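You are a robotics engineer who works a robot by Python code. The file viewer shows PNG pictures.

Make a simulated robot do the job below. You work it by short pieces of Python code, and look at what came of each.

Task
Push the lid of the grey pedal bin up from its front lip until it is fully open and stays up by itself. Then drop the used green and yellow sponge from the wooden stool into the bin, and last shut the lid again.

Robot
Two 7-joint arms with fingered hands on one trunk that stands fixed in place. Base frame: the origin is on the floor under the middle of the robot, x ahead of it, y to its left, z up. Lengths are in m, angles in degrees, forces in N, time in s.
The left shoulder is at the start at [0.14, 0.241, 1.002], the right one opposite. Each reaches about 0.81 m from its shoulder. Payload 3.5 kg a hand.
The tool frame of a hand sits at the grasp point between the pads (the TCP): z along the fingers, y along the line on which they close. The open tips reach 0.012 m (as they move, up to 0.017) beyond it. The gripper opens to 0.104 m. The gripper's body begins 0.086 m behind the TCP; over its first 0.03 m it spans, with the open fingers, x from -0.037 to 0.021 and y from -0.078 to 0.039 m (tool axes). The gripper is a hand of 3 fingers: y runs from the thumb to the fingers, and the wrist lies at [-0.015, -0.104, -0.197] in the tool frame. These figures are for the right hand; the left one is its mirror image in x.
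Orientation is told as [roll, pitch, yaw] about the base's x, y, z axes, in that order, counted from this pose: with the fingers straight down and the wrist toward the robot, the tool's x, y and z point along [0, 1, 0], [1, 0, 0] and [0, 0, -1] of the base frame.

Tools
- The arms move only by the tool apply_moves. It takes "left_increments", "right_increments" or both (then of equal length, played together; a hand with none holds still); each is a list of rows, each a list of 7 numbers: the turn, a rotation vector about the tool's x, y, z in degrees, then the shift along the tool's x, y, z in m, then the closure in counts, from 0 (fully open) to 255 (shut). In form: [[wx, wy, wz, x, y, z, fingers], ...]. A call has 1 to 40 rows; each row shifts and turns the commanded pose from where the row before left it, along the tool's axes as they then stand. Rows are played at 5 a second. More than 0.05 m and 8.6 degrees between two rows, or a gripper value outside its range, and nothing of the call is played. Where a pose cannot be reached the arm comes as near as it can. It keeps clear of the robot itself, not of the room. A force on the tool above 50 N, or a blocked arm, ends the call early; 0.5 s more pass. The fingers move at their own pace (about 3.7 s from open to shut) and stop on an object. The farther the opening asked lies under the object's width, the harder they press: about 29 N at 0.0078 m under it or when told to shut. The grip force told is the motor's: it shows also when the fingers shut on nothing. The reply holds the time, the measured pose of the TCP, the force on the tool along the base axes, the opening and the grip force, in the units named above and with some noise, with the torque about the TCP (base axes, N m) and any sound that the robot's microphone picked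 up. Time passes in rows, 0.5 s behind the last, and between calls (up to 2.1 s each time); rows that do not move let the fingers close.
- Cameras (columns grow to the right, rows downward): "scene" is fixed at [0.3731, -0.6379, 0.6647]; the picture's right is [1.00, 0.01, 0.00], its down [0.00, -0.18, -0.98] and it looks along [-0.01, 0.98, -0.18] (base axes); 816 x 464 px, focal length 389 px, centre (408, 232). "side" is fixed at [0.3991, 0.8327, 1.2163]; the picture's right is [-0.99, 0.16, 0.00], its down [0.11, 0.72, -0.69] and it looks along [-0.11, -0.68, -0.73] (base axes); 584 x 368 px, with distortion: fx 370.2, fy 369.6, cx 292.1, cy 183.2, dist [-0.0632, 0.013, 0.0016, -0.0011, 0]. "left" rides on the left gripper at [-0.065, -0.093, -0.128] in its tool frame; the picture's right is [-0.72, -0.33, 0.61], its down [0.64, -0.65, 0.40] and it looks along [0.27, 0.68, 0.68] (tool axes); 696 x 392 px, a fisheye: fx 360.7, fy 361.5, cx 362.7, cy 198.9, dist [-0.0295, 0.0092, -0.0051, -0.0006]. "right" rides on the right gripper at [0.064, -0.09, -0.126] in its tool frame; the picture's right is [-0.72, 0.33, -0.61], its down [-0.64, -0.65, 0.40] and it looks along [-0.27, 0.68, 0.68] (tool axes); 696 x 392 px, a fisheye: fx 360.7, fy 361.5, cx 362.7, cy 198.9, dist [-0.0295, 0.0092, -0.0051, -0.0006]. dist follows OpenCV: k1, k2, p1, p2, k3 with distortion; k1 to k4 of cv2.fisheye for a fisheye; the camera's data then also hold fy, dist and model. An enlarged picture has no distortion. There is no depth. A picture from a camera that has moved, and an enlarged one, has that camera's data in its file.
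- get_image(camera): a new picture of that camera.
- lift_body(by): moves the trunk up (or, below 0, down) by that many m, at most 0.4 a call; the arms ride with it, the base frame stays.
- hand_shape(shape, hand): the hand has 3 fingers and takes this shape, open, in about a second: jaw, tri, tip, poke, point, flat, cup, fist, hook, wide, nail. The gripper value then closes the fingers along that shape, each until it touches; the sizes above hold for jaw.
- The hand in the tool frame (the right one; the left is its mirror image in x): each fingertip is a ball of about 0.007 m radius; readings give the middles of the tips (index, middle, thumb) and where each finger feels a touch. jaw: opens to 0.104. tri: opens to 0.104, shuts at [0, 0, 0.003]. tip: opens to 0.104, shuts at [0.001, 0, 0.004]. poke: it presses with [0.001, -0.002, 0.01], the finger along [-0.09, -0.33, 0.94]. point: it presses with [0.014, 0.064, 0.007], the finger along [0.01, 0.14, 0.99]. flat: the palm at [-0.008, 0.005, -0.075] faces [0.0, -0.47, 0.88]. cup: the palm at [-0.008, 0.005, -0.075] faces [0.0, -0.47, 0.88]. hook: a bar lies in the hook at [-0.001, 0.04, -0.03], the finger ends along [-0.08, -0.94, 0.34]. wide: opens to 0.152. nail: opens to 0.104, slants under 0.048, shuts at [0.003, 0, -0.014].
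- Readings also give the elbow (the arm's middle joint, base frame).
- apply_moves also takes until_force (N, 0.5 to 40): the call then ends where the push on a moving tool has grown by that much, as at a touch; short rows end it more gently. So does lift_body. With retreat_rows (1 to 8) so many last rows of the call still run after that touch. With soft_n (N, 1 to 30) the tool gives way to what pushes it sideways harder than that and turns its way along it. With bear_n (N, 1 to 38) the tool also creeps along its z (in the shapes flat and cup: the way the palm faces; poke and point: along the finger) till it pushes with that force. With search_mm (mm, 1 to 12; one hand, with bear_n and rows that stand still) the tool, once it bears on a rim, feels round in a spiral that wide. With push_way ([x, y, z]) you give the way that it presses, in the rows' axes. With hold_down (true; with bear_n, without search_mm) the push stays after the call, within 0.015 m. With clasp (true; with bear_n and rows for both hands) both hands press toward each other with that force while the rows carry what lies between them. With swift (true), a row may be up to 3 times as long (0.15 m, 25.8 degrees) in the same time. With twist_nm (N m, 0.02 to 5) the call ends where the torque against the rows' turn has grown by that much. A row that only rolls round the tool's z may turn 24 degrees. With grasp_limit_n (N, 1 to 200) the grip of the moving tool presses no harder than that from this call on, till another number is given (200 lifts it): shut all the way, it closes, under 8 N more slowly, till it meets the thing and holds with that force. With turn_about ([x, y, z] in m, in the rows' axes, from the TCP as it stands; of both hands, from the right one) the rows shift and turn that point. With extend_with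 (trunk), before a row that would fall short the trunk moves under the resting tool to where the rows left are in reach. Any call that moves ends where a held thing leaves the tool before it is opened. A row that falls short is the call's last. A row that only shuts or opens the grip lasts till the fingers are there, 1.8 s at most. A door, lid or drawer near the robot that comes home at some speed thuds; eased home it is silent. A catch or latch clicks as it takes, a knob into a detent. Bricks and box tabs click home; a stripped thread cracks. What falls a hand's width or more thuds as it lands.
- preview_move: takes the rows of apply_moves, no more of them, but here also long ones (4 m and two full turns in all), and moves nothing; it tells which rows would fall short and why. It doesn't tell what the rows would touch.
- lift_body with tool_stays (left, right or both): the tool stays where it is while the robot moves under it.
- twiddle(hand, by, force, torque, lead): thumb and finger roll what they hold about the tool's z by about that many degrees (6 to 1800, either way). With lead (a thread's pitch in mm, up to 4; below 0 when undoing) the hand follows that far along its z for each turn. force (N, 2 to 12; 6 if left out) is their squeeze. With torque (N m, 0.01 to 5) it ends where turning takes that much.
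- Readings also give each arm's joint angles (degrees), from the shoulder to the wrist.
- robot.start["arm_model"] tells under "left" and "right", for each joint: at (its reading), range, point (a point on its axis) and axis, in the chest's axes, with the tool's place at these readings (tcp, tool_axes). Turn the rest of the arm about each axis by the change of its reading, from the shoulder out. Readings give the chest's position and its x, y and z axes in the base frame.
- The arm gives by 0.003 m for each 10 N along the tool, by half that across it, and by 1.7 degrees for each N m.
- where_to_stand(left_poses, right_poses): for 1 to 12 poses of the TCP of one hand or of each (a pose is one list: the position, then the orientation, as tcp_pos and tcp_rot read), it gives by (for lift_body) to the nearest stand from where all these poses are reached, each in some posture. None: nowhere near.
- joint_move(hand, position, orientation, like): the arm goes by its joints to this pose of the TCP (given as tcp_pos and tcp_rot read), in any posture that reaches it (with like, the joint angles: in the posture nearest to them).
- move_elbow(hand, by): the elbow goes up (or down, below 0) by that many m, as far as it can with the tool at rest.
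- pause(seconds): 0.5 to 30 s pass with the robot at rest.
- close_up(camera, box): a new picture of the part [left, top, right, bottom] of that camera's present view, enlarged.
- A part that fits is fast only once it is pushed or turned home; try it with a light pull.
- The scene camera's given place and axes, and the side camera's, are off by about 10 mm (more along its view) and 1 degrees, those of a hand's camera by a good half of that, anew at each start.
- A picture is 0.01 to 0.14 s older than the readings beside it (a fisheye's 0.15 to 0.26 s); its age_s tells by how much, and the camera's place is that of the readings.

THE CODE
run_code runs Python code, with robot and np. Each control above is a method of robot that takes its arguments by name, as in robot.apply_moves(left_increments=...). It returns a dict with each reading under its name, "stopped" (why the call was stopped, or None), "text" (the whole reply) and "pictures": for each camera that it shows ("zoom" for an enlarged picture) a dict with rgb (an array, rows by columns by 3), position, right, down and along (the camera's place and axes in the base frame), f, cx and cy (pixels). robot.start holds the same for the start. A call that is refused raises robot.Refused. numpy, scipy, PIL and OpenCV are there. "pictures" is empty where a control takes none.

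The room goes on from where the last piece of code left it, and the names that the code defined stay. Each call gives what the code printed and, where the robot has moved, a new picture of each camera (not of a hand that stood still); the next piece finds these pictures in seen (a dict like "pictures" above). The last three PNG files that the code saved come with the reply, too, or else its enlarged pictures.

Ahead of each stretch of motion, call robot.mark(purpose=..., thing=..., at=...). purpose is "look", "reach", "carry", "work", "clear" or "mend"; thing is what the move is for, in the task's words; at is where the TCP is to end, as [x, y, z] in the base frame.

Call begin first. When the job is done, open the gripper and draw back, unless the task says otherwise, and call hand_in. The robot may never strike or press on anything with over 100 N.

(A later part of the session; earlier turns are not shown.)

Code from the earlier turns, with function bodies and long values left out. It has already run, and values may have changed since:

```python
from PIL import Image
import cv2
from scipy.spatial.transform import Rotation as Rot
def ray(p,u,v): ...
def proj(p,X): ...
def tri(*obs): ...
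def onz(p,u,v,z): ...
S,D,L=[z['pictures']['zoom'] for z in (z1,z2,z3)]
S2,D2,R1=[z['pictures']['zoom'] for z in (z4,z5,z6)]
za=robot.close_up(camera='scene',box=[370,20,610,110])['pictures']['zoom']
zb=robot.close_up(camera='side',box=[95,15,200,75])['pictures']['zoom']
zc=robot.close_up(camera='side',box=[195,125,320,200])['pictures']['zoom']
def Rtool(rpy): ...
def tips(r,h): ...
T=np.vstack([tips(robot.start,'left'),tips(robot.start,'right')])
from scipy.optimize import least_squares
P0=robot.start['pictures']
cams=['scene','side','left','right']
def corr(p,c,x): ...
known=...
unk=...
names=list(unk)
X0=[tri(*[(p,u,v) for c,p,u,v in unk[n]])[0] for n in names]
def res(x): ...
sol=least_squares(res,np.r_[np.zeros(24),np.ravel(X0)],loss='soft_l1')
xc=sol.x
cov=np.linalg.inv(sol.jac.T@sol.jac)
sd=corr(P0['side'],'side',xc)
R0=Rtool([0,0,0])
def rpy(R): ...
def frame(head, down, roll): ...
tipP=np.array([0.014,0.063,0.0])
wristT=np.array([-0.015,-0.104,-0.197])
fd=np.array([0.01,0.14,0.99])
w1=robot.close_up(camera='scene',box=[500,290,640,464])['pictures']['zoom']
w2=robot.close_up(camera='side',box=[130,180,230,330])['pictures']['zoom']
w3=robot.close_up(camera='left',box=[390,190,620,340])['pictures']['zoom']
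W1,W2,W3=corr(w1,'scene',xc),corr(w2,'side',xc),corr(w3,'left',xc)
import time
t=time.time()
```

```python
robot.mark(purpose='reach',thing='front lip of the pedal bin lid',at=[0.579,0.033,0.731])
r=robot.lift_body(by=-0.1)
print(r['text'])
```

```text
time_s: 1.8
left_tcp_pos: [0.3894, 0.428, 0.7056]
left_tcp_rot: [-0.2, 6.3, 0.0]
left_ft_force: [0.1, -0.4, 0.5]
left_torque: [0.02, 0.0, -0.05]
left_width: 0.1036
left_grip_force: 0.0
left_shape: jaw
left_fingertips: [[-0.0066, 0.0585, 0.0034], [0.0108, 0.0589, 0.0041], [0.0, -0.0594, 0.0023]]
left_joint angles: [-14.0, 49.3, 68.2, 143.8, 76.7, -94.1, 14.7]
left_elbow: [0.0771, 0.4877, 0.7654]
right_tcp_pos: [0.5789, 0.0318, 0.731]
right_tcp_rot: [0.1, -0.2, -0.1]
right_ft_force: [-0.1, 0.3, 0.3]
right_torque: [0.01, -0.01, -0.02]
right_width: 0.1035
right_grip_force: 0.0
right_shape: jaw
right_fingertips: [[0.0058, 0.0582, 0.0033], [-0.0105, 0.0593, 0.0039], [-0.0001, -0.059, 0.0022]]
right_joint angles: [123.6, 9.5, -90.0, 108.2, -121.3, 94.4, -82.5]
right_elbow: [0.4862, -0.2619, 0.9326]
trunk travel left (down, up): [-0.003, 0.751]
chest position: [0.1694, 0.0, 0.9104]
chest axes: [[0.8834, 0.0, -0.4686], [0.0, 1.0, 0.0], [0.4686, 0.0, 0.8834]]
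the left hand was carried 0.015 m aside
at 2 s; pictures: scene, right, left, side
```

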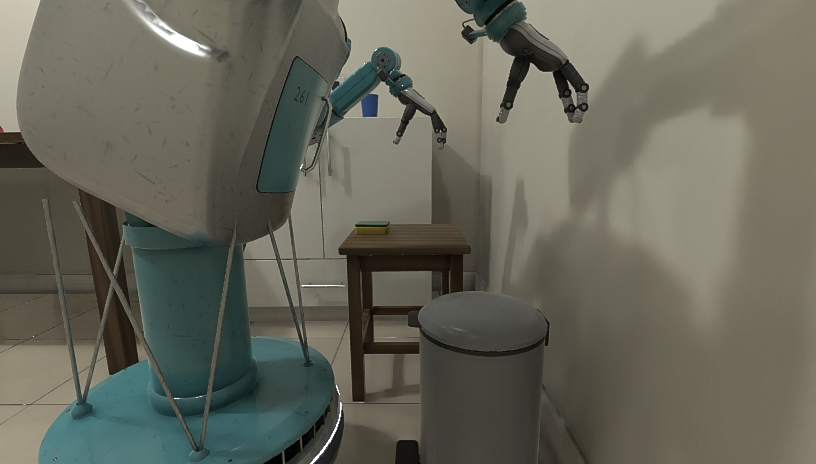

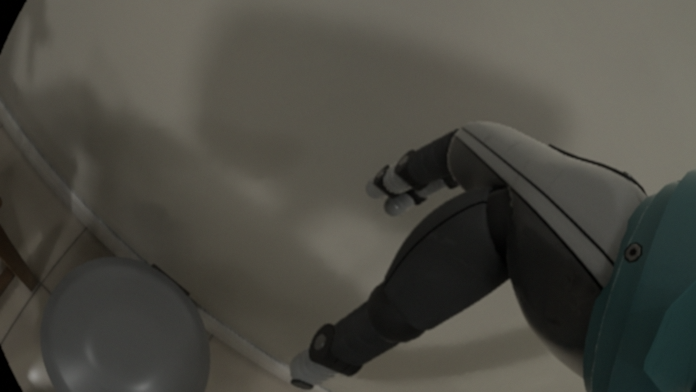

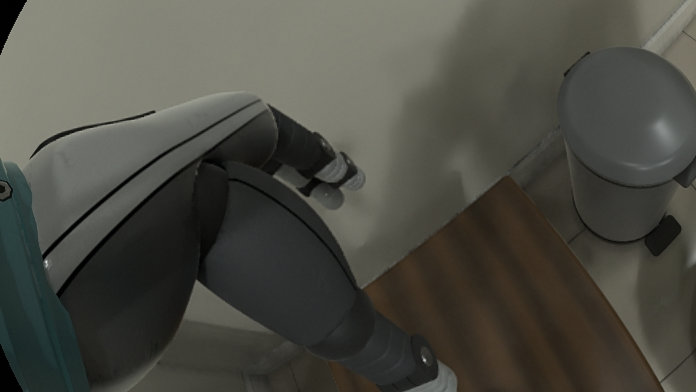

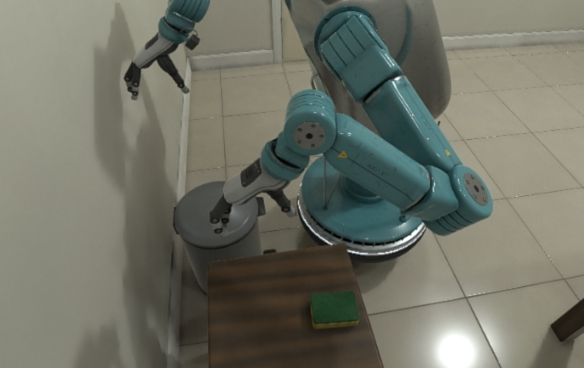

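```python
from scipy.spatial.transform import Slerp
last=r
def pose(h,r=None):
    r=r or last
    return np.array(r[h+'_tcp_pos']),Rtool(r[h+'_tcp_rot'])
def rows(start,keys,g,ds=0.04,da=8.0):
    out=[];p,R=start
    for k in keys:
        p1,R1_=np.array(k[0],float),k[1];g1=k[2] if len(k)>2 else g
        rv=Rot.from_matrix(R.T@R1_).as_rotvec(degrees=True)
        n=max(1,int(np.ceil(max(np.linalg.norm(p1-p)/ds,np.linalg.norm(rv)/da)-1e-6)))
        dp=(p1-p)/n
        for i in range(n):
            out.append([float(a) for a in list(rv/n)+list(R.T@dp)]+[int(round(g+(g1-g)*(i+1)/n))])
            R=R@Rot.from_rotvec(rv/n,degrees=True).as_matrix()
        p=p1;g=g1
    return out
def bez(pts,Ra,Rb,n,rs=0.,re=1.):
    from math import comb
    pts=np.array(pts,float);m=len(pts)-1
    ts=np.linspace(0,1,400);C=sum(comb(m,i)*((1-ts)**(m-i)*ts**i)[:,None]*pts[i] for i in range(m+1))
    s=np.r_[0,np.cumsum(np.linalg.norm(np.diff(C,axis=0),axis=1))];s/=s[-1]
    sl=Slerp([0,1],Rot.from_matrix([Ra,Rb]))
    return [(np.array([np.interp(u,s,C[:,k]) for k in range(3)]),sl(np.clip((u-rs)/(re-rs),0,1)).as_matrix()) for u in np.arange(1,n+1)/n]
H=np.array([0.621,0.10,0.350])
def lidpt(th,rad,nrm,y=0.10):
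    t=np.radians(th);return np.array([H[0]-rad*np.cos(t)+nrm*np.sin(t),y,H[2]+rad*np.sin(t)+nrm*np.cos(t)])
AM=robot.start['arm_model']
def fk(h,q,r=None):
    r=r or last;m=AM[h];Rm=np.eye(3);t=np.zeros(3);pts=[]
    for i in range(7):
        a=np.array(m['axis'][i]);a/=np.linalg.norm(a);c=np.array(m['point'][i]);pts.append(Rm@c+t)
        Ri=Rot.from_rotvec(a*np.radians(q[i]-m['at'][i])).as_matrix()
        t=t+Rm@(c-Ri@c);Rm=Rm@Ri
    C=np.array(r['chest axes']).T;c0=np.array(r['chest position'])
    return C@(Rm@np.array(m['tcp'])+t)+c0,C@Rm@np.array(m['tool_axes']).T,np.array(pts)@C.T+c0
print(fk('right',last['right_joint angles']))
st=pose('right')
for head,down,roll in [(90,5,130),(85,5,140),(90,0,150),(80,5,160)]:
    R=frame(head,down,roll)
    pre=np.array([.366,.03,.325])-R@tipP
    k=bez([st[0],[.42,-.02,.58],pre+[0,-.01,.1],pre],st[1],R,14,0,.9)
    k2=[(np.array([.37,.088,.33])-R@tipP,R)]+[(lidpt(t,.25,-.013,.088)-R@tipP,R) for t in range(0,101,10)]
    rw=rows(st,k+k2,0,ds=.049,da=8.5)
    print(head,down,roll,len(rw),robot.preview_move(right_increments=rw)['text'])
```

```text
(array([0.5794, 0.0332, 0.7326]), array([[-0.0005,  0.9999,  0.0039],
       [ 1.    ,  0.0005,  0.0028],
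       [ 0.0028,  0.0039, -0.9999]]), array([[ 0.1871, -0.1735,  0.901 ],
       [ 0.1871, -0.2405,  0.901 ],
       [ 0.2758, -0.2554,  0.9098],
       [ 0.4878, -0.262 ,  0.9308],
       [ 0.5027, -0.1696,  0.9323],
       [ 0.4742,  0.0176,  0.9295],
       [ 0.5074,  0.0178,  0.8857]]))
90 5 130 27 right hand would fall short: row 7, 8, 9, 10, 11, 12, 13, 15, 16 (row 7: joint 5 at its end (1 is at the shoulder); short by 0.02 m and 4.0 degrees; another posture of the arm reaches the last pose; with extend_with the robot looks for a place from which the rows are in reach)
right fingertips at the last pose, as now bent (base frame): [[0.642, 0.092, 0.595], [0.632, 0.092, 0.581], [0.549, 0.097, 0.666]]
85 5 140 27 right hand would fall short: row 7, 8, 9, 10, 11, 12, 13, 14, 15, 16 (row 7: joint 5 at its end (1 is at the shoulder); short by 0.005 m and 1.0 degrees; another posture of the arm reaches the last pose; with extend_with the robot looks for a place from which the rows are in reach)
right fingertips at the last pose, as now bent (base frame): [[0.642, 0.093, 0.596], [0.63, 0.094, 0.585], [0.563, 0.106, 0.682]]
90 0 150 27 every row is in reach
right fingertips at the last pose, as now bent (base frame): [[0.642, 0.092, 0.599], [0.627, 0.093, 0.589], [0.578, 0.091, 0.697]]
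80 5 160 39 right hand would fall short: row 18, 19, 20, 31, 32, 33, 34, 35, 36, 37 (row 18: joint 5 at its end (1 is at the shoulder); short by 0.013 m and 4.0 degrees; another posture of the arm reaches the last pose; with extend_with the robot looks for a place from which the rows are in reach)
right fingertips at the last pose, as now bent (base frame): [[0.643, 0.094, 0.599], [0.628, 0.097, 0.593], [0.6, 0.11, 0.707]]
at 2 s; pictures: scene, side
```

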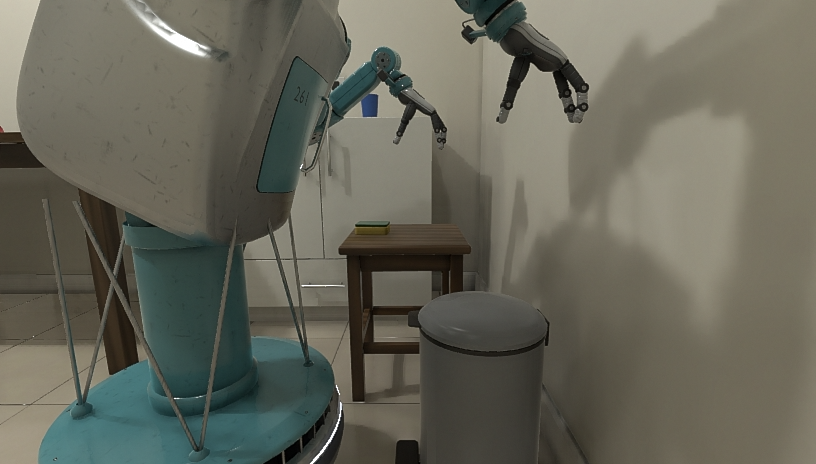

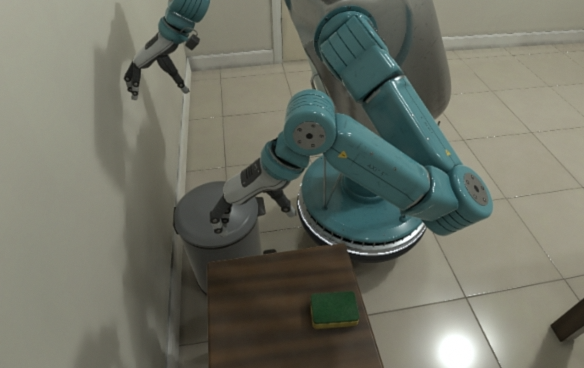

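```python
def ik(h,p,R,q0,w=0.0005,wm=0.0):
    rg=np.array(AM[h]['range']);mid=rg.mean(1);half=(rg[:,1]-rg[:,0])/2
    q0=np.clip(q0,rg[:,0]+.1,rg[:,1]-.1)
    def f(q):
        a,B,_=fk(h,q)
        return np.r_[(a-p)*100,Rot.from_matrix(B@R.T).as_rotvec()*20,(q-q0)*w,wm*((q-mid)/half)**5]
    s=least_squares(f,q0,bounds=(rg[:,0],rg[:,1]),max_nfev=60)
    return s.x,np.linalg.norm(s.fun[:6])
def allik(h,p,R,n=14):
    rg=np.array(AM[h]['range']);rng=np.random.default_rng(0);o=[]
    for i in range(n):
        q,e=ik(h,p,R,rng.uniform(rg[:,0],rg[:,1]),w=1e-5)
        if e<.05:o.append(np.r_[q,fk(h,q)[2][3]*100])
    return np.round(sorted(o,key=lambda q:(q[5]>0,q[2])))
for hdr in [(90,0,150),(90,5,120)]:
    R=frame(*hdr)
    for t in ([.37,.088,.33],lidpt(95,.25,-.013,.088)):
        print(hdr,t);print(allik('right',np.array(t)-R@tipP,R))
for hdr in [(70,40,0),(90,30,45)]:
    R=frame(*hdr)
    for t in ([.37,.088,.33],lidpt(95,.25,-.013,.088)):
        print('jaw',hdr,t);print(allik('right',np.array(t)-R@np.array([0,-.025,0]),R))
```

```text
(90, 0, 150) [0.37, 0.088, 0.33]
[[  23.   22.  -69.   85.   11.   -5.  137.   17.  -33.   61.]
 [   8.   12.  -43.   85.   66.  -20.   61.   10.  -28.   61.]
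 [   5.    8.  -37.   85.   66.  -24.   55.    9.  -27.   62.]
 [  58.   19. -121.   85.  116.   33.   70.   32.  -32.   64.]
 [  21.   21.  -66.   85. -148.    6.  -67.   16.  -32.   61.]
 [  18.   19.  -60.   85. -127.    8.  -92.   15.  -32.   61.]
 [  17.   19.  -60.   85. -127.    9.  -93.   15.  -32.   61.]
 [  15.   18.  -56.   85. -120.   11. -103.   14.  -31.   61.]
 [  13.   17.  -53.   85. -118.   13. -107.   13.  -31.   61.]
 [  -5.  -19.   -4.   85. -126.   52. -149.    5.  -14.   65.]]
(90, 0, 150) [0.6298 0.088  0.6002]
[[  54.   15.  -42.  106.   51.  -58.  122.   34.  -30.   64.]
 [  43.   -2.  -24.  106.   43.  -74.  106.   29.  -22.   62.]
 [ 127.   16. -136.  106.  140.   19.  101.   48.  -31.   93.]
 [  86.   31.  -84.  106. -128.   29.  -26.   42.  -37.   76.]
 [  74.   28.  -69.  106. -125.   38.  -38.   39.  -36.   71.]
 [  68.   25.  -61.  106. -125.   44.  -44.   38.  -35.   69.]
 [  54.   15.  -42.  106. -129.   58.  -58.   34.  -30.   64.]
 [  39.  -12.  -15.  106. -143.   81.  -83.   27.  -17.   62.]]
(90, 5, 120) [0.37, 0.088, 0.33]
[[  28.   17.  -84.   67. -117.  -29. -115.   19.  -30.   60.]
 [  27.   17.  -83.   67. -118.  -29. -115.   19.  -30.   60.]
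 [  16.   13.  -63.   67. -154.  -21.  -94.   14.  -29.   61.]
 [   2.   -0.  -30.   67.  126.  -26.  -41.    8.  -23.   62.]
 [  44.   14. -115.   67.   93.   47.   59.   26.  -29.   61.]
 [   4.    4.  -37.   67.  -39.   23.  131.    9.  -24.   61.]
 [   4.    3.  -36.   67.  -41.   23.  131.    9.  -24.   62.]]
(90, 5, 120) [0.6298 0.088  0.6002]
[[  37.    9.  -36.  108.   35.  -44.   90.   26.  -27.   61.]
 [  34.    6.  -32.  108.   36.  -47.   84.   25.  -25.   60.]
 [ 115.   17. -134.  108.  146.   42.   60.   48.  -31.   87.]
 [  57.   26.  -62.  108. -159.   31.  -51.   34.  -35.   66.]
 [  49.   21.  -53.  108. -152.   35.  -66.   31.  -33.   64.]
 [  43.   16.  -44.  108. -147.   39.  -78.   28.  -30.   62.]
 [  39.   12.  -39.  108. -146.   42.  -86.   27.  -29.   61.]
 [  30.   -3.  -24.  108. -144.   53. -107.   22.  -21.   60.]
 [  28.   -7.  -21.  108. -144.   56. -112.   21.  -19.   60.]]
jaw (70, 40, 0) [0.37, 0.088, 0.33]
[[  16.   -7.  -18.   57.  109.  -55. -141.   15.  -20.   60.]
 [  57.    9. -122.   57.   67.   54.  -21.   32.  -26.   63.]
 [  28.    9.  -59.   57.  -17.   40.   17.   20.  -26.   60.]
 [  22.    4.  -44.   57.  -39.   44.   28.   18.  -24.   60.]
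 [  15.   -7.  -17.   57.  -72.   56.   39.   15.  -19.   60.]]
jaw (70, 40, 0) [0.6298 0.088  0.6002]
[[  89.   23.  -93.   83. -138.  -15. -159.   44.  -33.   76.]
 [  87.   23.  -90.   83. -146.  -14. -152.   43.  -33.   75.]
 [  51.    1.  -28.   83.   84.  -44.  -68.   33.  -23.   63.]
 [  48.   -4.  -21.   83.   79.  -50.  -70.   32.  -21.   63.]
 [  94.   23. -101.   83.   58.   19.   10.   45.  -33.   78.]
 [  79.   22.  -78.   83.   -9.   12.   63.   42.  -33.   72.]
 [  74.   21.  -70.   83.  -36.   14.   85.   40.  -32.   70.]
 [  68.   18.  -60.   83.  -59.   19.  101.   39.  -31.   68.]]
jaw (90, 30, 45) [0.37, 0.088, 0.33]
[[  50.    6. -112.   42. -123.  -57. -154.   29.  -25.   62.]
 [  46.    7. -100.   42. -137.  -53. -150.   28.  -25.   61.]
 [  44.    7.  -94.   42. -144.  -52. -148.   27.  -25.   61.]
 [  43.    8.  -93.   42. -145.  -52. -148.   27.  -25.   61.]
 [  42.    8.  -88.   42. -151.  -51. -145.   26.  -25.   61.]
 [  23.   -8.  -17.   42.  119.  -58. -114.   19.  -19.   60.]
 [  54.    4. -124.   42.   70.   61.   24.   31.  -24.   62.]
 [  31.    4.  -55.   42.  -14.   49.   51.   22.  -24.   60.]
 [  28.    2.  -47.   42.  -24.   50.   55.   21.  -23.   60.]]
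jaw (90, 30, 45) [0.6298 0.088  0.6002]
[[ 100.   19. -115.   77. -101.  -31. -143.   46.  -31.   80.]
 [  91.   21. -100.   77. -119.  -22. -136.   44.  -32.   76.]
 [  90.   22.  -99.   77. -121.  -22. -135.   44.  -33.   76.]
 [  88.   22.  -95.   77. -127.  -20. -131.   44.  -33.   75.]
 [  86.   22.  -92.   77. -133.  -18. -127.   43.  -33.   75.]
 [  52.    2.  -28.   77.   91.  -39.  -39.   33.  -24.   64.]
 [  49.   -4.  -19.   77.   83.  -46.  -39.   32.  -21.   63.]
 [  90.   22.  -98.   77.   59.   22.   46.   44.  -33.   76.]
 [  84.   22.  -89.   77.   42.   17.   56.   43.  -33.   74.]]
at 2 s; pictures: none, as the robot has not moved
```

```python
RP=frame(90,0,150)
pre=np.array([.367,.035,.329])-RP@tipP
robot.mark(purpose='reach',thing='front lip of the pedal bin lid',at=[float(a) for a in pre])
last=robot.hand_shape(shape='point',hand='right')
print(last['right_fingertips'])
tipP=np.array(last['right_fingertips'][0])
pre=np.array([.367,.035,.329])-RP@tipP
st=pose('right')
k=bez([st[0],[.42,-.02,.58],pre+[0,-.01,.1],pre],st[1],RP,14,0,.9)
rw=rows(st,k,0,ds=.049,da=8.5)
pv=robot.preview_move(right_increments=rw)['text'];print(len(rw),pv)
for p,R in k:print(p+R@tipP)
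def show(r,h):
    print(r['stopped'],*[l for l in r['text'].split('\n') if not l.startswith('left_' if h=='right' else 'right_') and not l.startswith('chest a')],sep='\n');print(tips(r,h))
if pv.startswith('every'):
    last=robot.apply_moves(right_increments=rw);show(last,'right')
```

```text
[[0.0142, 0.067, -0.0016], [-0.0091, -0.0072, -0.0541], [0.019, 0.0333, -0.0266]]
14 every row is in reach
right fingertips at the last pose, as now bent (base frame): [[0.365, 0.035, 0.33], [0.309, -0.017, 0.383], [0.352, 0.01, 0.362]]
[0.624  0.0346 0.7077]
[0.6015 0.0248 0.6824]
[0.5785 0.0165 0.6563]
[0.5551 0.0099 0.6296]
[0.5315 0.0051 0.6023]
[0.5077 0.0022 0.5744]
[0.484  0.0012 0.5459]
[0.4607 0.0022 0.5168]
[0.4382 0.0051 0.4871]
[0.4169 0.0099 0.4566]
[0.3976 0.0163 0.4253]
[0.3811 0.0239 0.3929]
[0.3702 0.0308 0.3606]
[0.367 0.035 0.329]
None
time_s: 7.0
right_tcp_pos: [0.3201, 0.0344, 0.3813]
right_tcp_rot: [90.1, 60.3, 0.1]
right_ft_force: [0.6, 0.5, -0.7]
right_torque: [0.0, 0.04, -0.01]
right_width: 0.0
right_grip_force: 0.1
right_shape: point
right_fingertips: [[0.0135, 0.0618, 0.0], [-0.0092, -0.0078, -0.0563], [0.0187, 0.0308, -0.0272]]
right_joint angles: [21.9, 30.7, -68.1, 90.8, -137.0, 1.9, -73.2]
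right_elbow: [0.1695, -0.3735, 0.6259]
right joints allow a turn about the tool's z of: [130.0, -80.0]
trunk travel left (down, up): [-0.003, 0.751]
chest position: [0.1694, 0.0001, 0.9086]
[[ 0.3624  0.0345  0.3343]
 [ 0.3083 -0.0219  0.3835]
 [ 0.3516  0.0072  0.3638]]
at 7 s; pictures: scene, right, side
```

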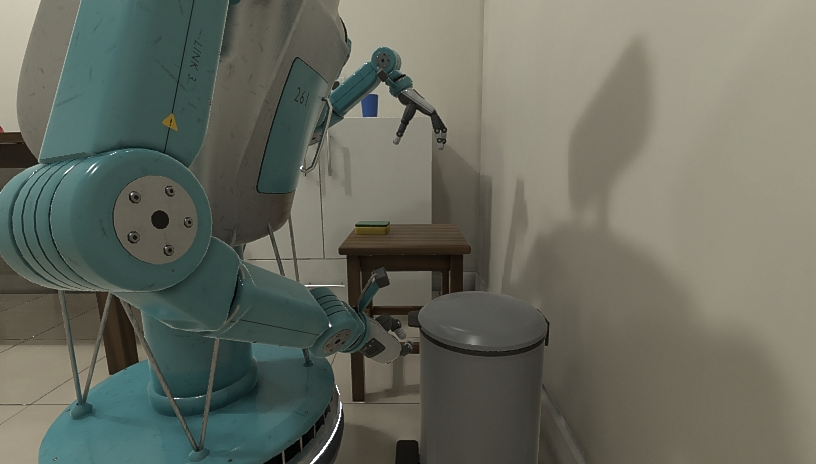

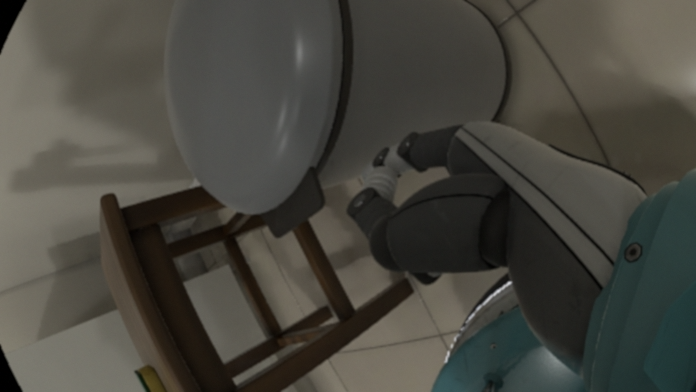

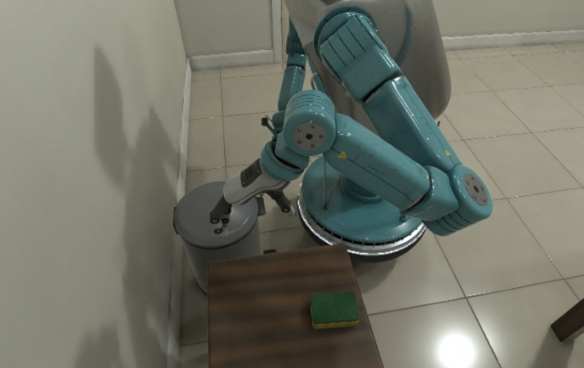

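```python
tipP=np.array(last['right_fingertips'][0])
PT={n:xc[24+3*j:27+3*j] for j,n in enumerate(names)}
def view(cam,box,pts,fn,sc=1):
    p=robot.close_up(camera=cam,box=box)['pictures']['zoom']
    q=corr(p,cam,xc) if cam in('scene','side') else p
    im=cv2.resize(p['rgb'],None,fx=sc,fy=sc,interpolation=cv2.INTER_CUBIC)
    if len(pts):
        uv=proj(q,np.array(pts))
        for u,v in uv: cv2.circle(im,(int(u*sc),int(v*sc)),2,(255,0,0),-1)
    Image.fromarray(im).save(fn);return q
pts=list(tips(last,'right'))+[PT['lip-'],PT['lip+']]
a=view('scene',[360,290,500,370],pts,'z0.png')
b=view('right',[245,130,425,250],pts,'z1.png')
c=view('left',[600,130,696,230],pts,'z2.png')
```

```text
at 7 s; pictures: z0.png, z1.png, z2.png
```

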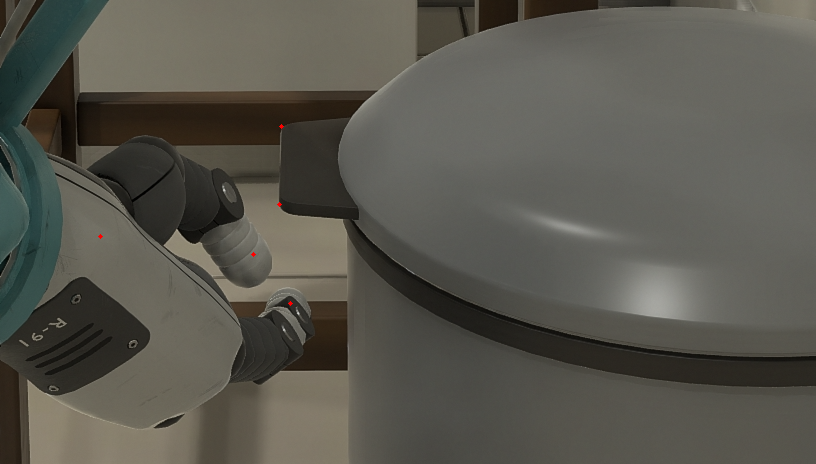

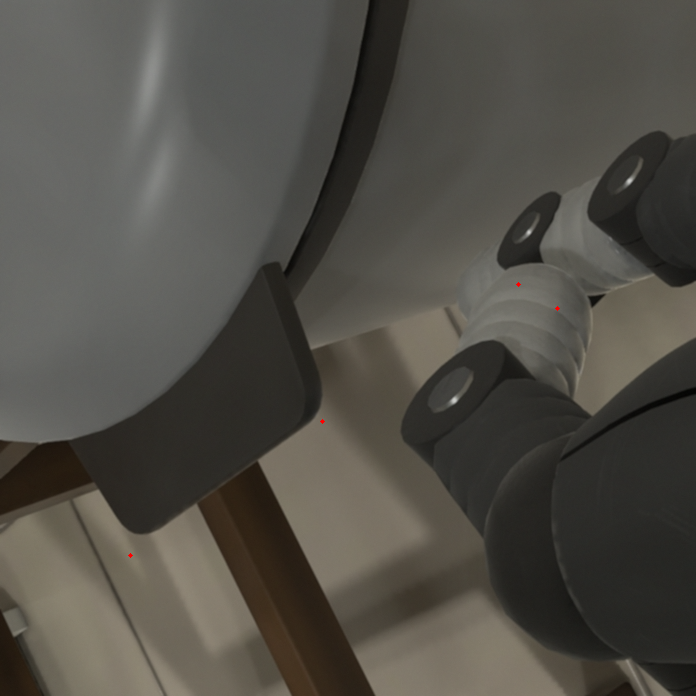

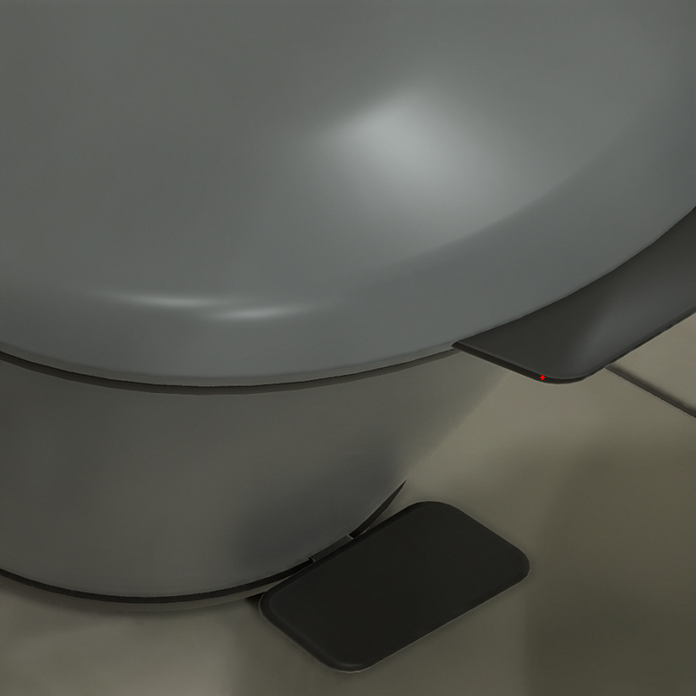

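```python
H=np.array([0.622,0.10,0.351])
k=[(np.array([.369,.06,.334])-RP@tipP,RP),(np.array([.371,.08,.335])-RP@tipP,RP),(np.array([.3712,.088,.338])-RP@tipP,RP)]
k+=[(lidpt(t,.2508-.002*min(t/15,1),-.010,.088)-RP@tipP,RP) for t in (.7,2.5,5,8.5,13,18,23,28,33,38,43,48,52.5,56,58.5,60)]
rw=rows(pose('right'),k,0)
pv=robot.preview_move(right_increments=rw)['text'];print(len(rw),pv)
if pv.startswith('every'):
    robot.mark(purpose='work',thing='lid of the pedal bin, pushed up from its front lip',at=[float(a) for a in k[-1][0]])
    last=robot.apply_moves(right_increments=rw);show(last,'right')
    pts=list(tips(last,'right'))+[lidpt(60,.263,.002,.067),lidpt(60,.263,.002,.134)]
    a=view('scene',[420,190,620,350],pts,'z0.png')
    b=view('right',[290,120,450,240],pts,'z1.png')
```

```text
19 every row is in reach
right fingertips at the last pose, as now bent (base frame): [[0.489, 0.091, 0.562], [0.435, 0.034, 0.61], [0.477, 0.064, 0.591]]
None
time_s: 11.2
right_tcp_pos: [0.4451, 0.0916, 0.6081]
right_tcp_rot: [90.0, 60.0, 0.1]
right_ft_force: [-1.0, -0.5, 0.3]
right_torque: [-0.01, 0.05, -0.02]
right_width: 0.0
right_grip_force: 0.0
right_shape: point
right_fingertips: [[0.0145, 0.0626, 0.0], [-0.0092, -0.0078, -0.0563], [0.0187, 0.0308, -0.0272]]
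right_touch: [[0.0213, 0.0583, -0.0203], -, -]
right_joint angles: [24.9, 13.5, -40.9, 126.1, -147.9, 60.4, -60.7]
right_elbow: [0.1958, -0.2904, 0.6022]
right joints allow a turn about the tool's z of: [180.0, -170.0]
trunk travel left (down, up): [-0.003, 0.751]
chest position: [0.1694, 0.0001, 0.9086]
[[0.489  0.0917 0.5611]
 [0.4333 0.0353 0.6103]
 [0.4767 0.0645 0.5908]]
at 11 s; pictures: scene, right, side, z0.png, z1.png
```

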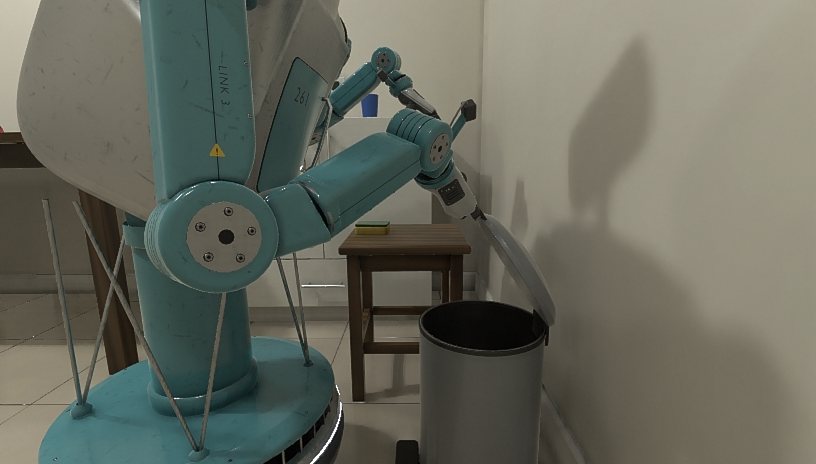

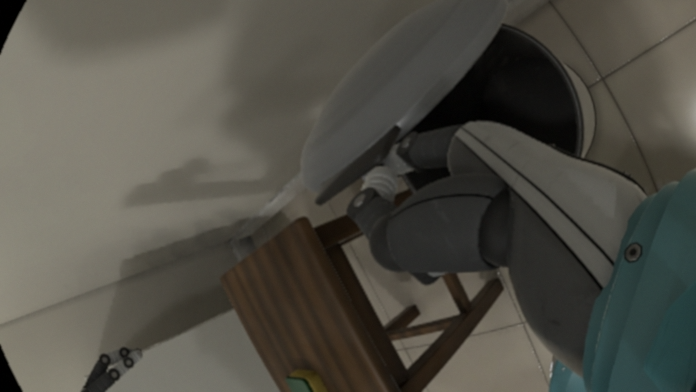

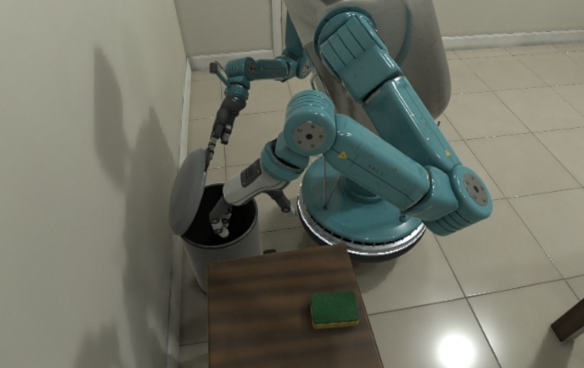

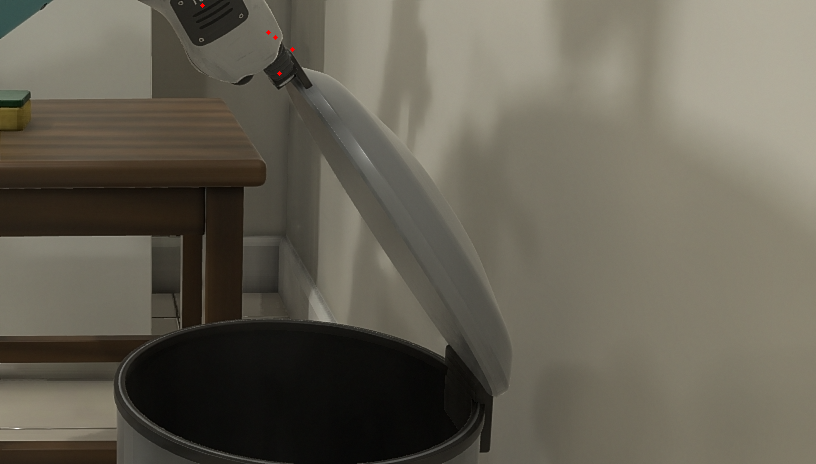

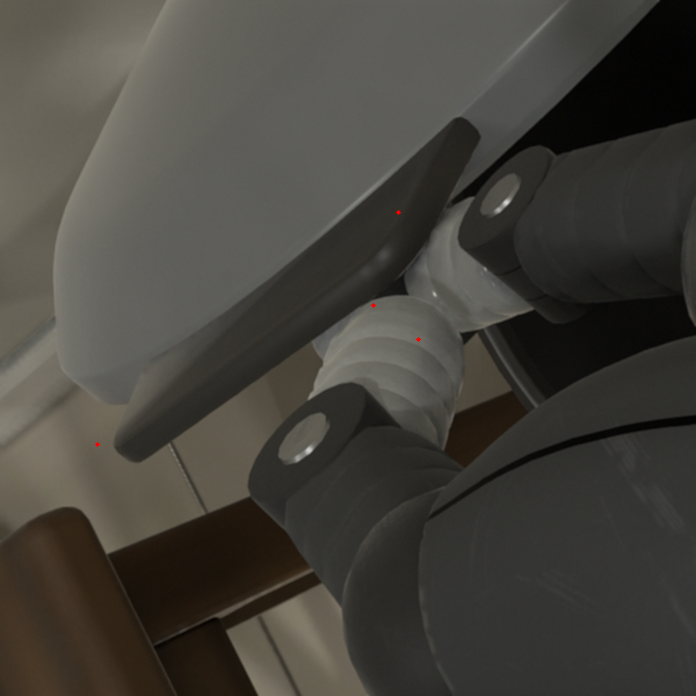

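```python
k=[(lidpt(t,.2488,-.010,.090)-RP@tipP,RP) for t in (62.5,66,70,74,77.5,80)]
k2=[(lidpt(t,.2488,-.010,.090)-RP@tipP,RP) for t in (82,84,86,88,90,92)]
pv=robot.preview_move(right_increments=rows(pose('right'),k+k2,0))['text'];print(pv)
if pv.startswith('every'):
    robot.mark(purpose='work',thing='lid of the pedal bin, pushed up from its front lip',at=[float(a) for a in k2[-1][0]])
    last=robot.apply_moves(right_increments=rows(pose('right'),k,0));show(last,'right')
    last=robot.apply_moves(right_increments=rows(pose('right'),k2,0),until_force=2.5);show(last,'right')
    pts=list(tips(last,'right'))+[lidpt(t,.263,.002,.067) for t in (90,95,100,105)]
    a=view('scene',[470,180,670,350],pts,'z0.png',2)
    b=view('right',[250,100,450,240],pts,'z1.png')
```

```text
every row is in reach
right fingertips at the last pose, as now bent (base frame): [[0.622, 0.09, 0.6], [0.567, 0.033, 0.649], [0.61, 0.063, 0.629]]
None
time_s: 12.7
right_tcp_pos: [0.5261, 0.0895, 0.6425]
right_tcp_rot: [90.0, 60.0, 0.1]
right_ft_force: [-0.7, -0.4, 0.0]
right_torque: [-0.02, 0.03, 0.01]
right_width: 0.0
right_grip_force: 0.1
right_shape: point
right_fingertips: [[0.0145, 0.0626, 0.0], [-0.0092, -0.0078, -0.0563], [0.0187, 0.0308, -0.0272]]
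right_touch: [[0.0181, 0.0675, 0.0049], -, -]
right_joint angles: [41.8, 12.9, -38.9, 117.4, -137.8, 63.5, -57.5]
right_elbow: [0.28, -0.2897, 0.616]
right joints allow a turn about the tool's z of: [230.0, -180.0]
trunk travel left (down, up): [-0.003, 0.751]
chest position: [0.1694, 0.0001, 0.9085]
[[0.57   0.0896 0.5955]
 [0.5143 0.0332 0.6447]
 [0.5577 0.0624 0.6252]]
None
time_s: 15.2
right_tcp_pos: [0.5782, 0.0907, 0.6453]
right_tcp_rot: [90.0, 60.0, 0.1]
right_ft_force: [0.1, -0.3, -0.9]
right_torque: [-0.01, 0.03, 0.02]
right_width: 0.0962
right_grip_force: 0.1
right_shape: point
right_fingertips: [[0.0144, 0.0616, -0.0006], [-0.0092, -0.0078, -0.0563], [0.0187, 0.0308, -0.0272]]
right_joint angles: [51.3, 13.3, -40.1, 107.0, -131.0, 60.1, -59.2]
right_elbow: [0.3224, -0.2911, 0.6355]
right joints allow a turn about the tool's z of: [140.0, -180.0]
trunk travel left (down, up): [-0.003, 0.751]
chest position: [0.1695, 0.0001, 0.9083]
[[0.6215 0.0902 0.5992]
 [0.5664 0.0344 0.6475]
 [0.6098 0.0636 0.628 ]]
at 15 s; pictures: scene, right, side, z0.png, z1.png
```

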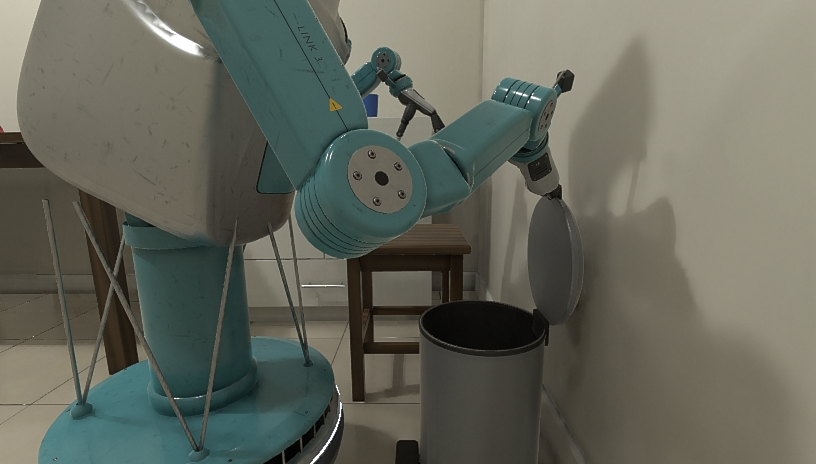

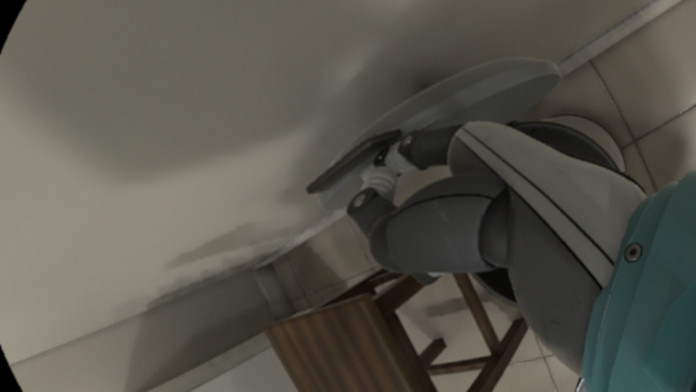

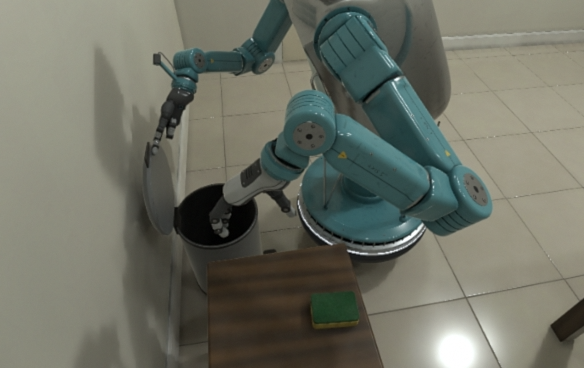

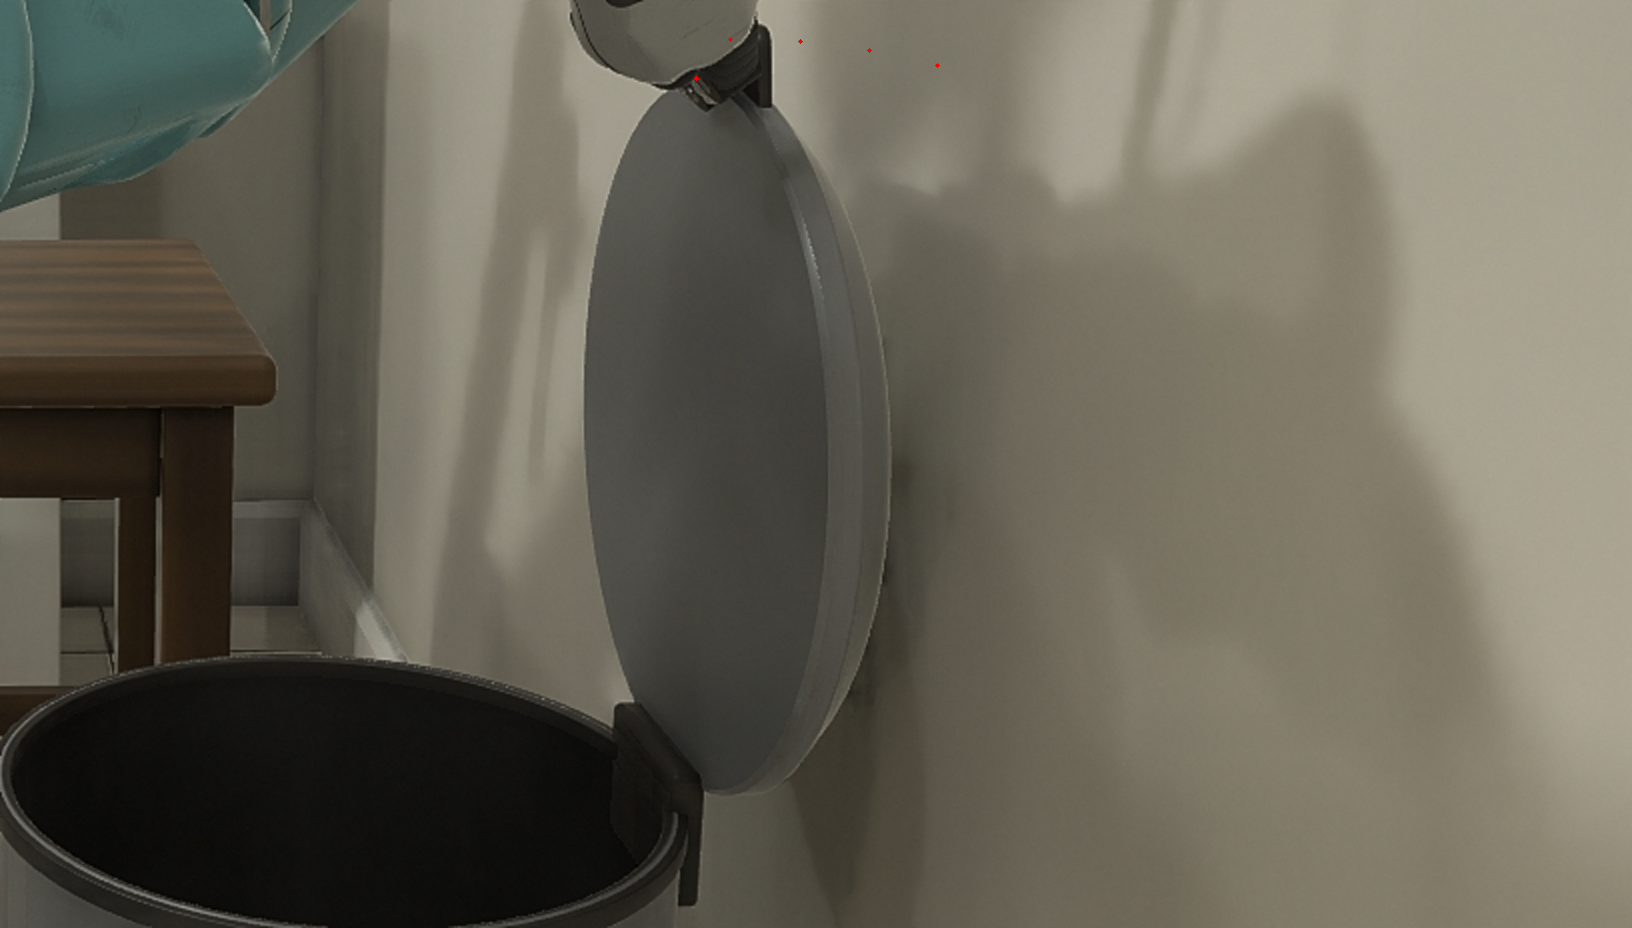

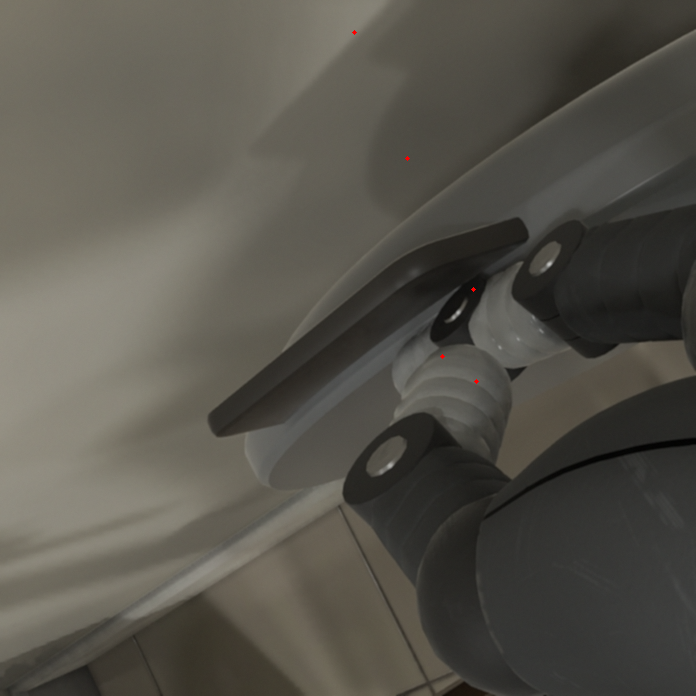

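```python
a=view('scene',[470,180,670,350],pts,'z0.png',2)
b=view('right',[250,100,450,240],pts,'z1.png')
```

```text
at 15 s; pictures: z0.png, z1.png
```

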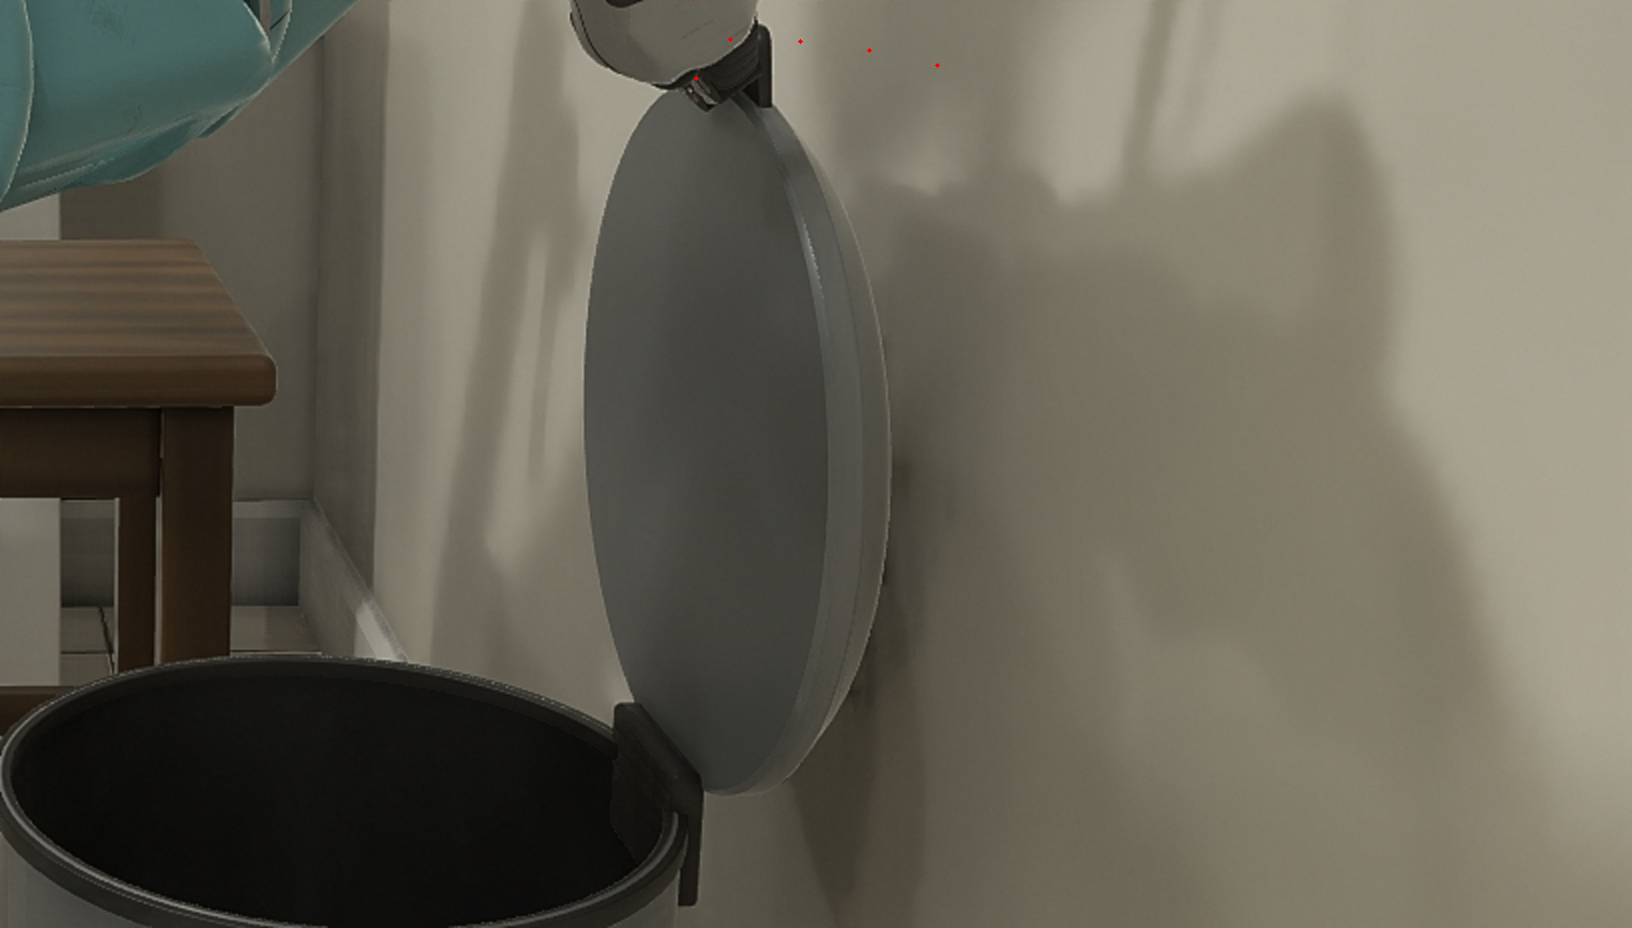

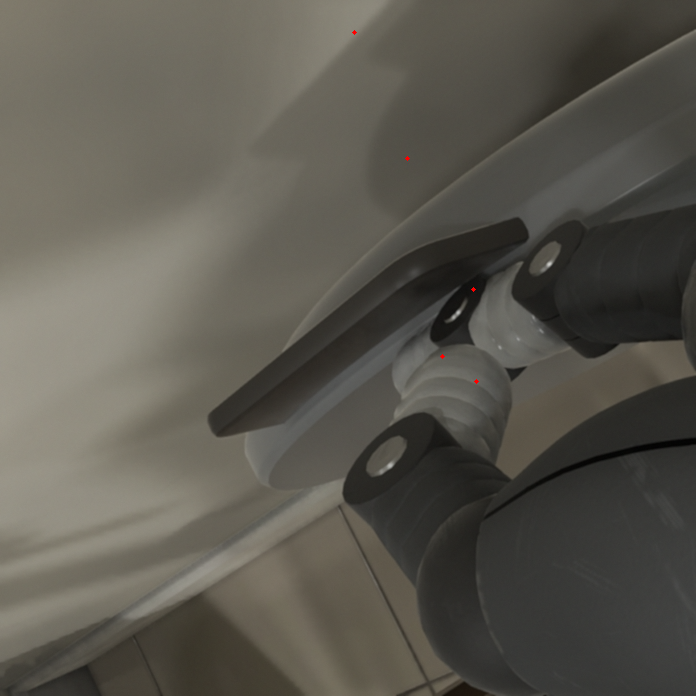

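```python
k=[(lidpt(t,.2488+.003*min((t-92)/2,1),-.010,.090)-RP@tipP,RP) for t in np.arange(92.6,102.5,.6)]
robot.mark(purpose='work',thing='lid of the pedal bin, pushed fully open',at=[float(a) for a in k[-1][0]])
last=robot.apply_moves(right_increments=rows(pose('right'),k,0),until_force=2.0);show(last,'right')
pts=list(tips(last,'right'))+[lidpt(t,.263,.002,.067) for t in (90,95,100,105)]
a=view('scene',[470,180,670,350],pts,'z0.png',2)
b=view('right',[250,100,450,240],pts,'z1.png')
```

```text
stopped in row 10 (right hand): the force on the tool changed by as much as was asked; the commanded pose now lies on the row's line, as far along as the tool got
time_s: 17.7
right_tcp_pos: [0.5995, 0.0896, 0.6505]
right_tcp_rot: [90.0, 59.9, -0.5]
right_ft_force: [-0.8, 0.1, -0.8]
right_torque: [0.0, 0.03, 0.03]
right_width: 0.0962
right_grip_force: 0.1
right_shape: point
right_fingertips: [[0.013, 0.0609, 0.0], [-0.0092, -0.0078, -0.0563], [0.0187, 0.0308, -0.0272]]
right_touch: [[0.0182, 0.0673, -0.0027], -, -]
right_joint angles: [54.4, 12.3, -39.5, 102.9, -129.1, 59.9, -60.4]
right_elbow: [0.3381, -0.2849, 0.6391]
right joints allow a turn about the tool's z of: [120.0, -160.0]
trunk travel left (down, up): [-0.002, 0.752]
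chest position: [0.1695, 0.0001, 0.9083]
stopped in row 10 (right hand): the force on the tool changed by as much as was asked; the commanded pose now lies on the row's line, as far along as the tool got
[[0.6413 0.0892 0.6043]
 [0.5871 0.0334 0.6526]
 [0.6309 0.0621 0.6332]]
at 18 s; pictures: scene, right, side, z0.png, z1.png
```

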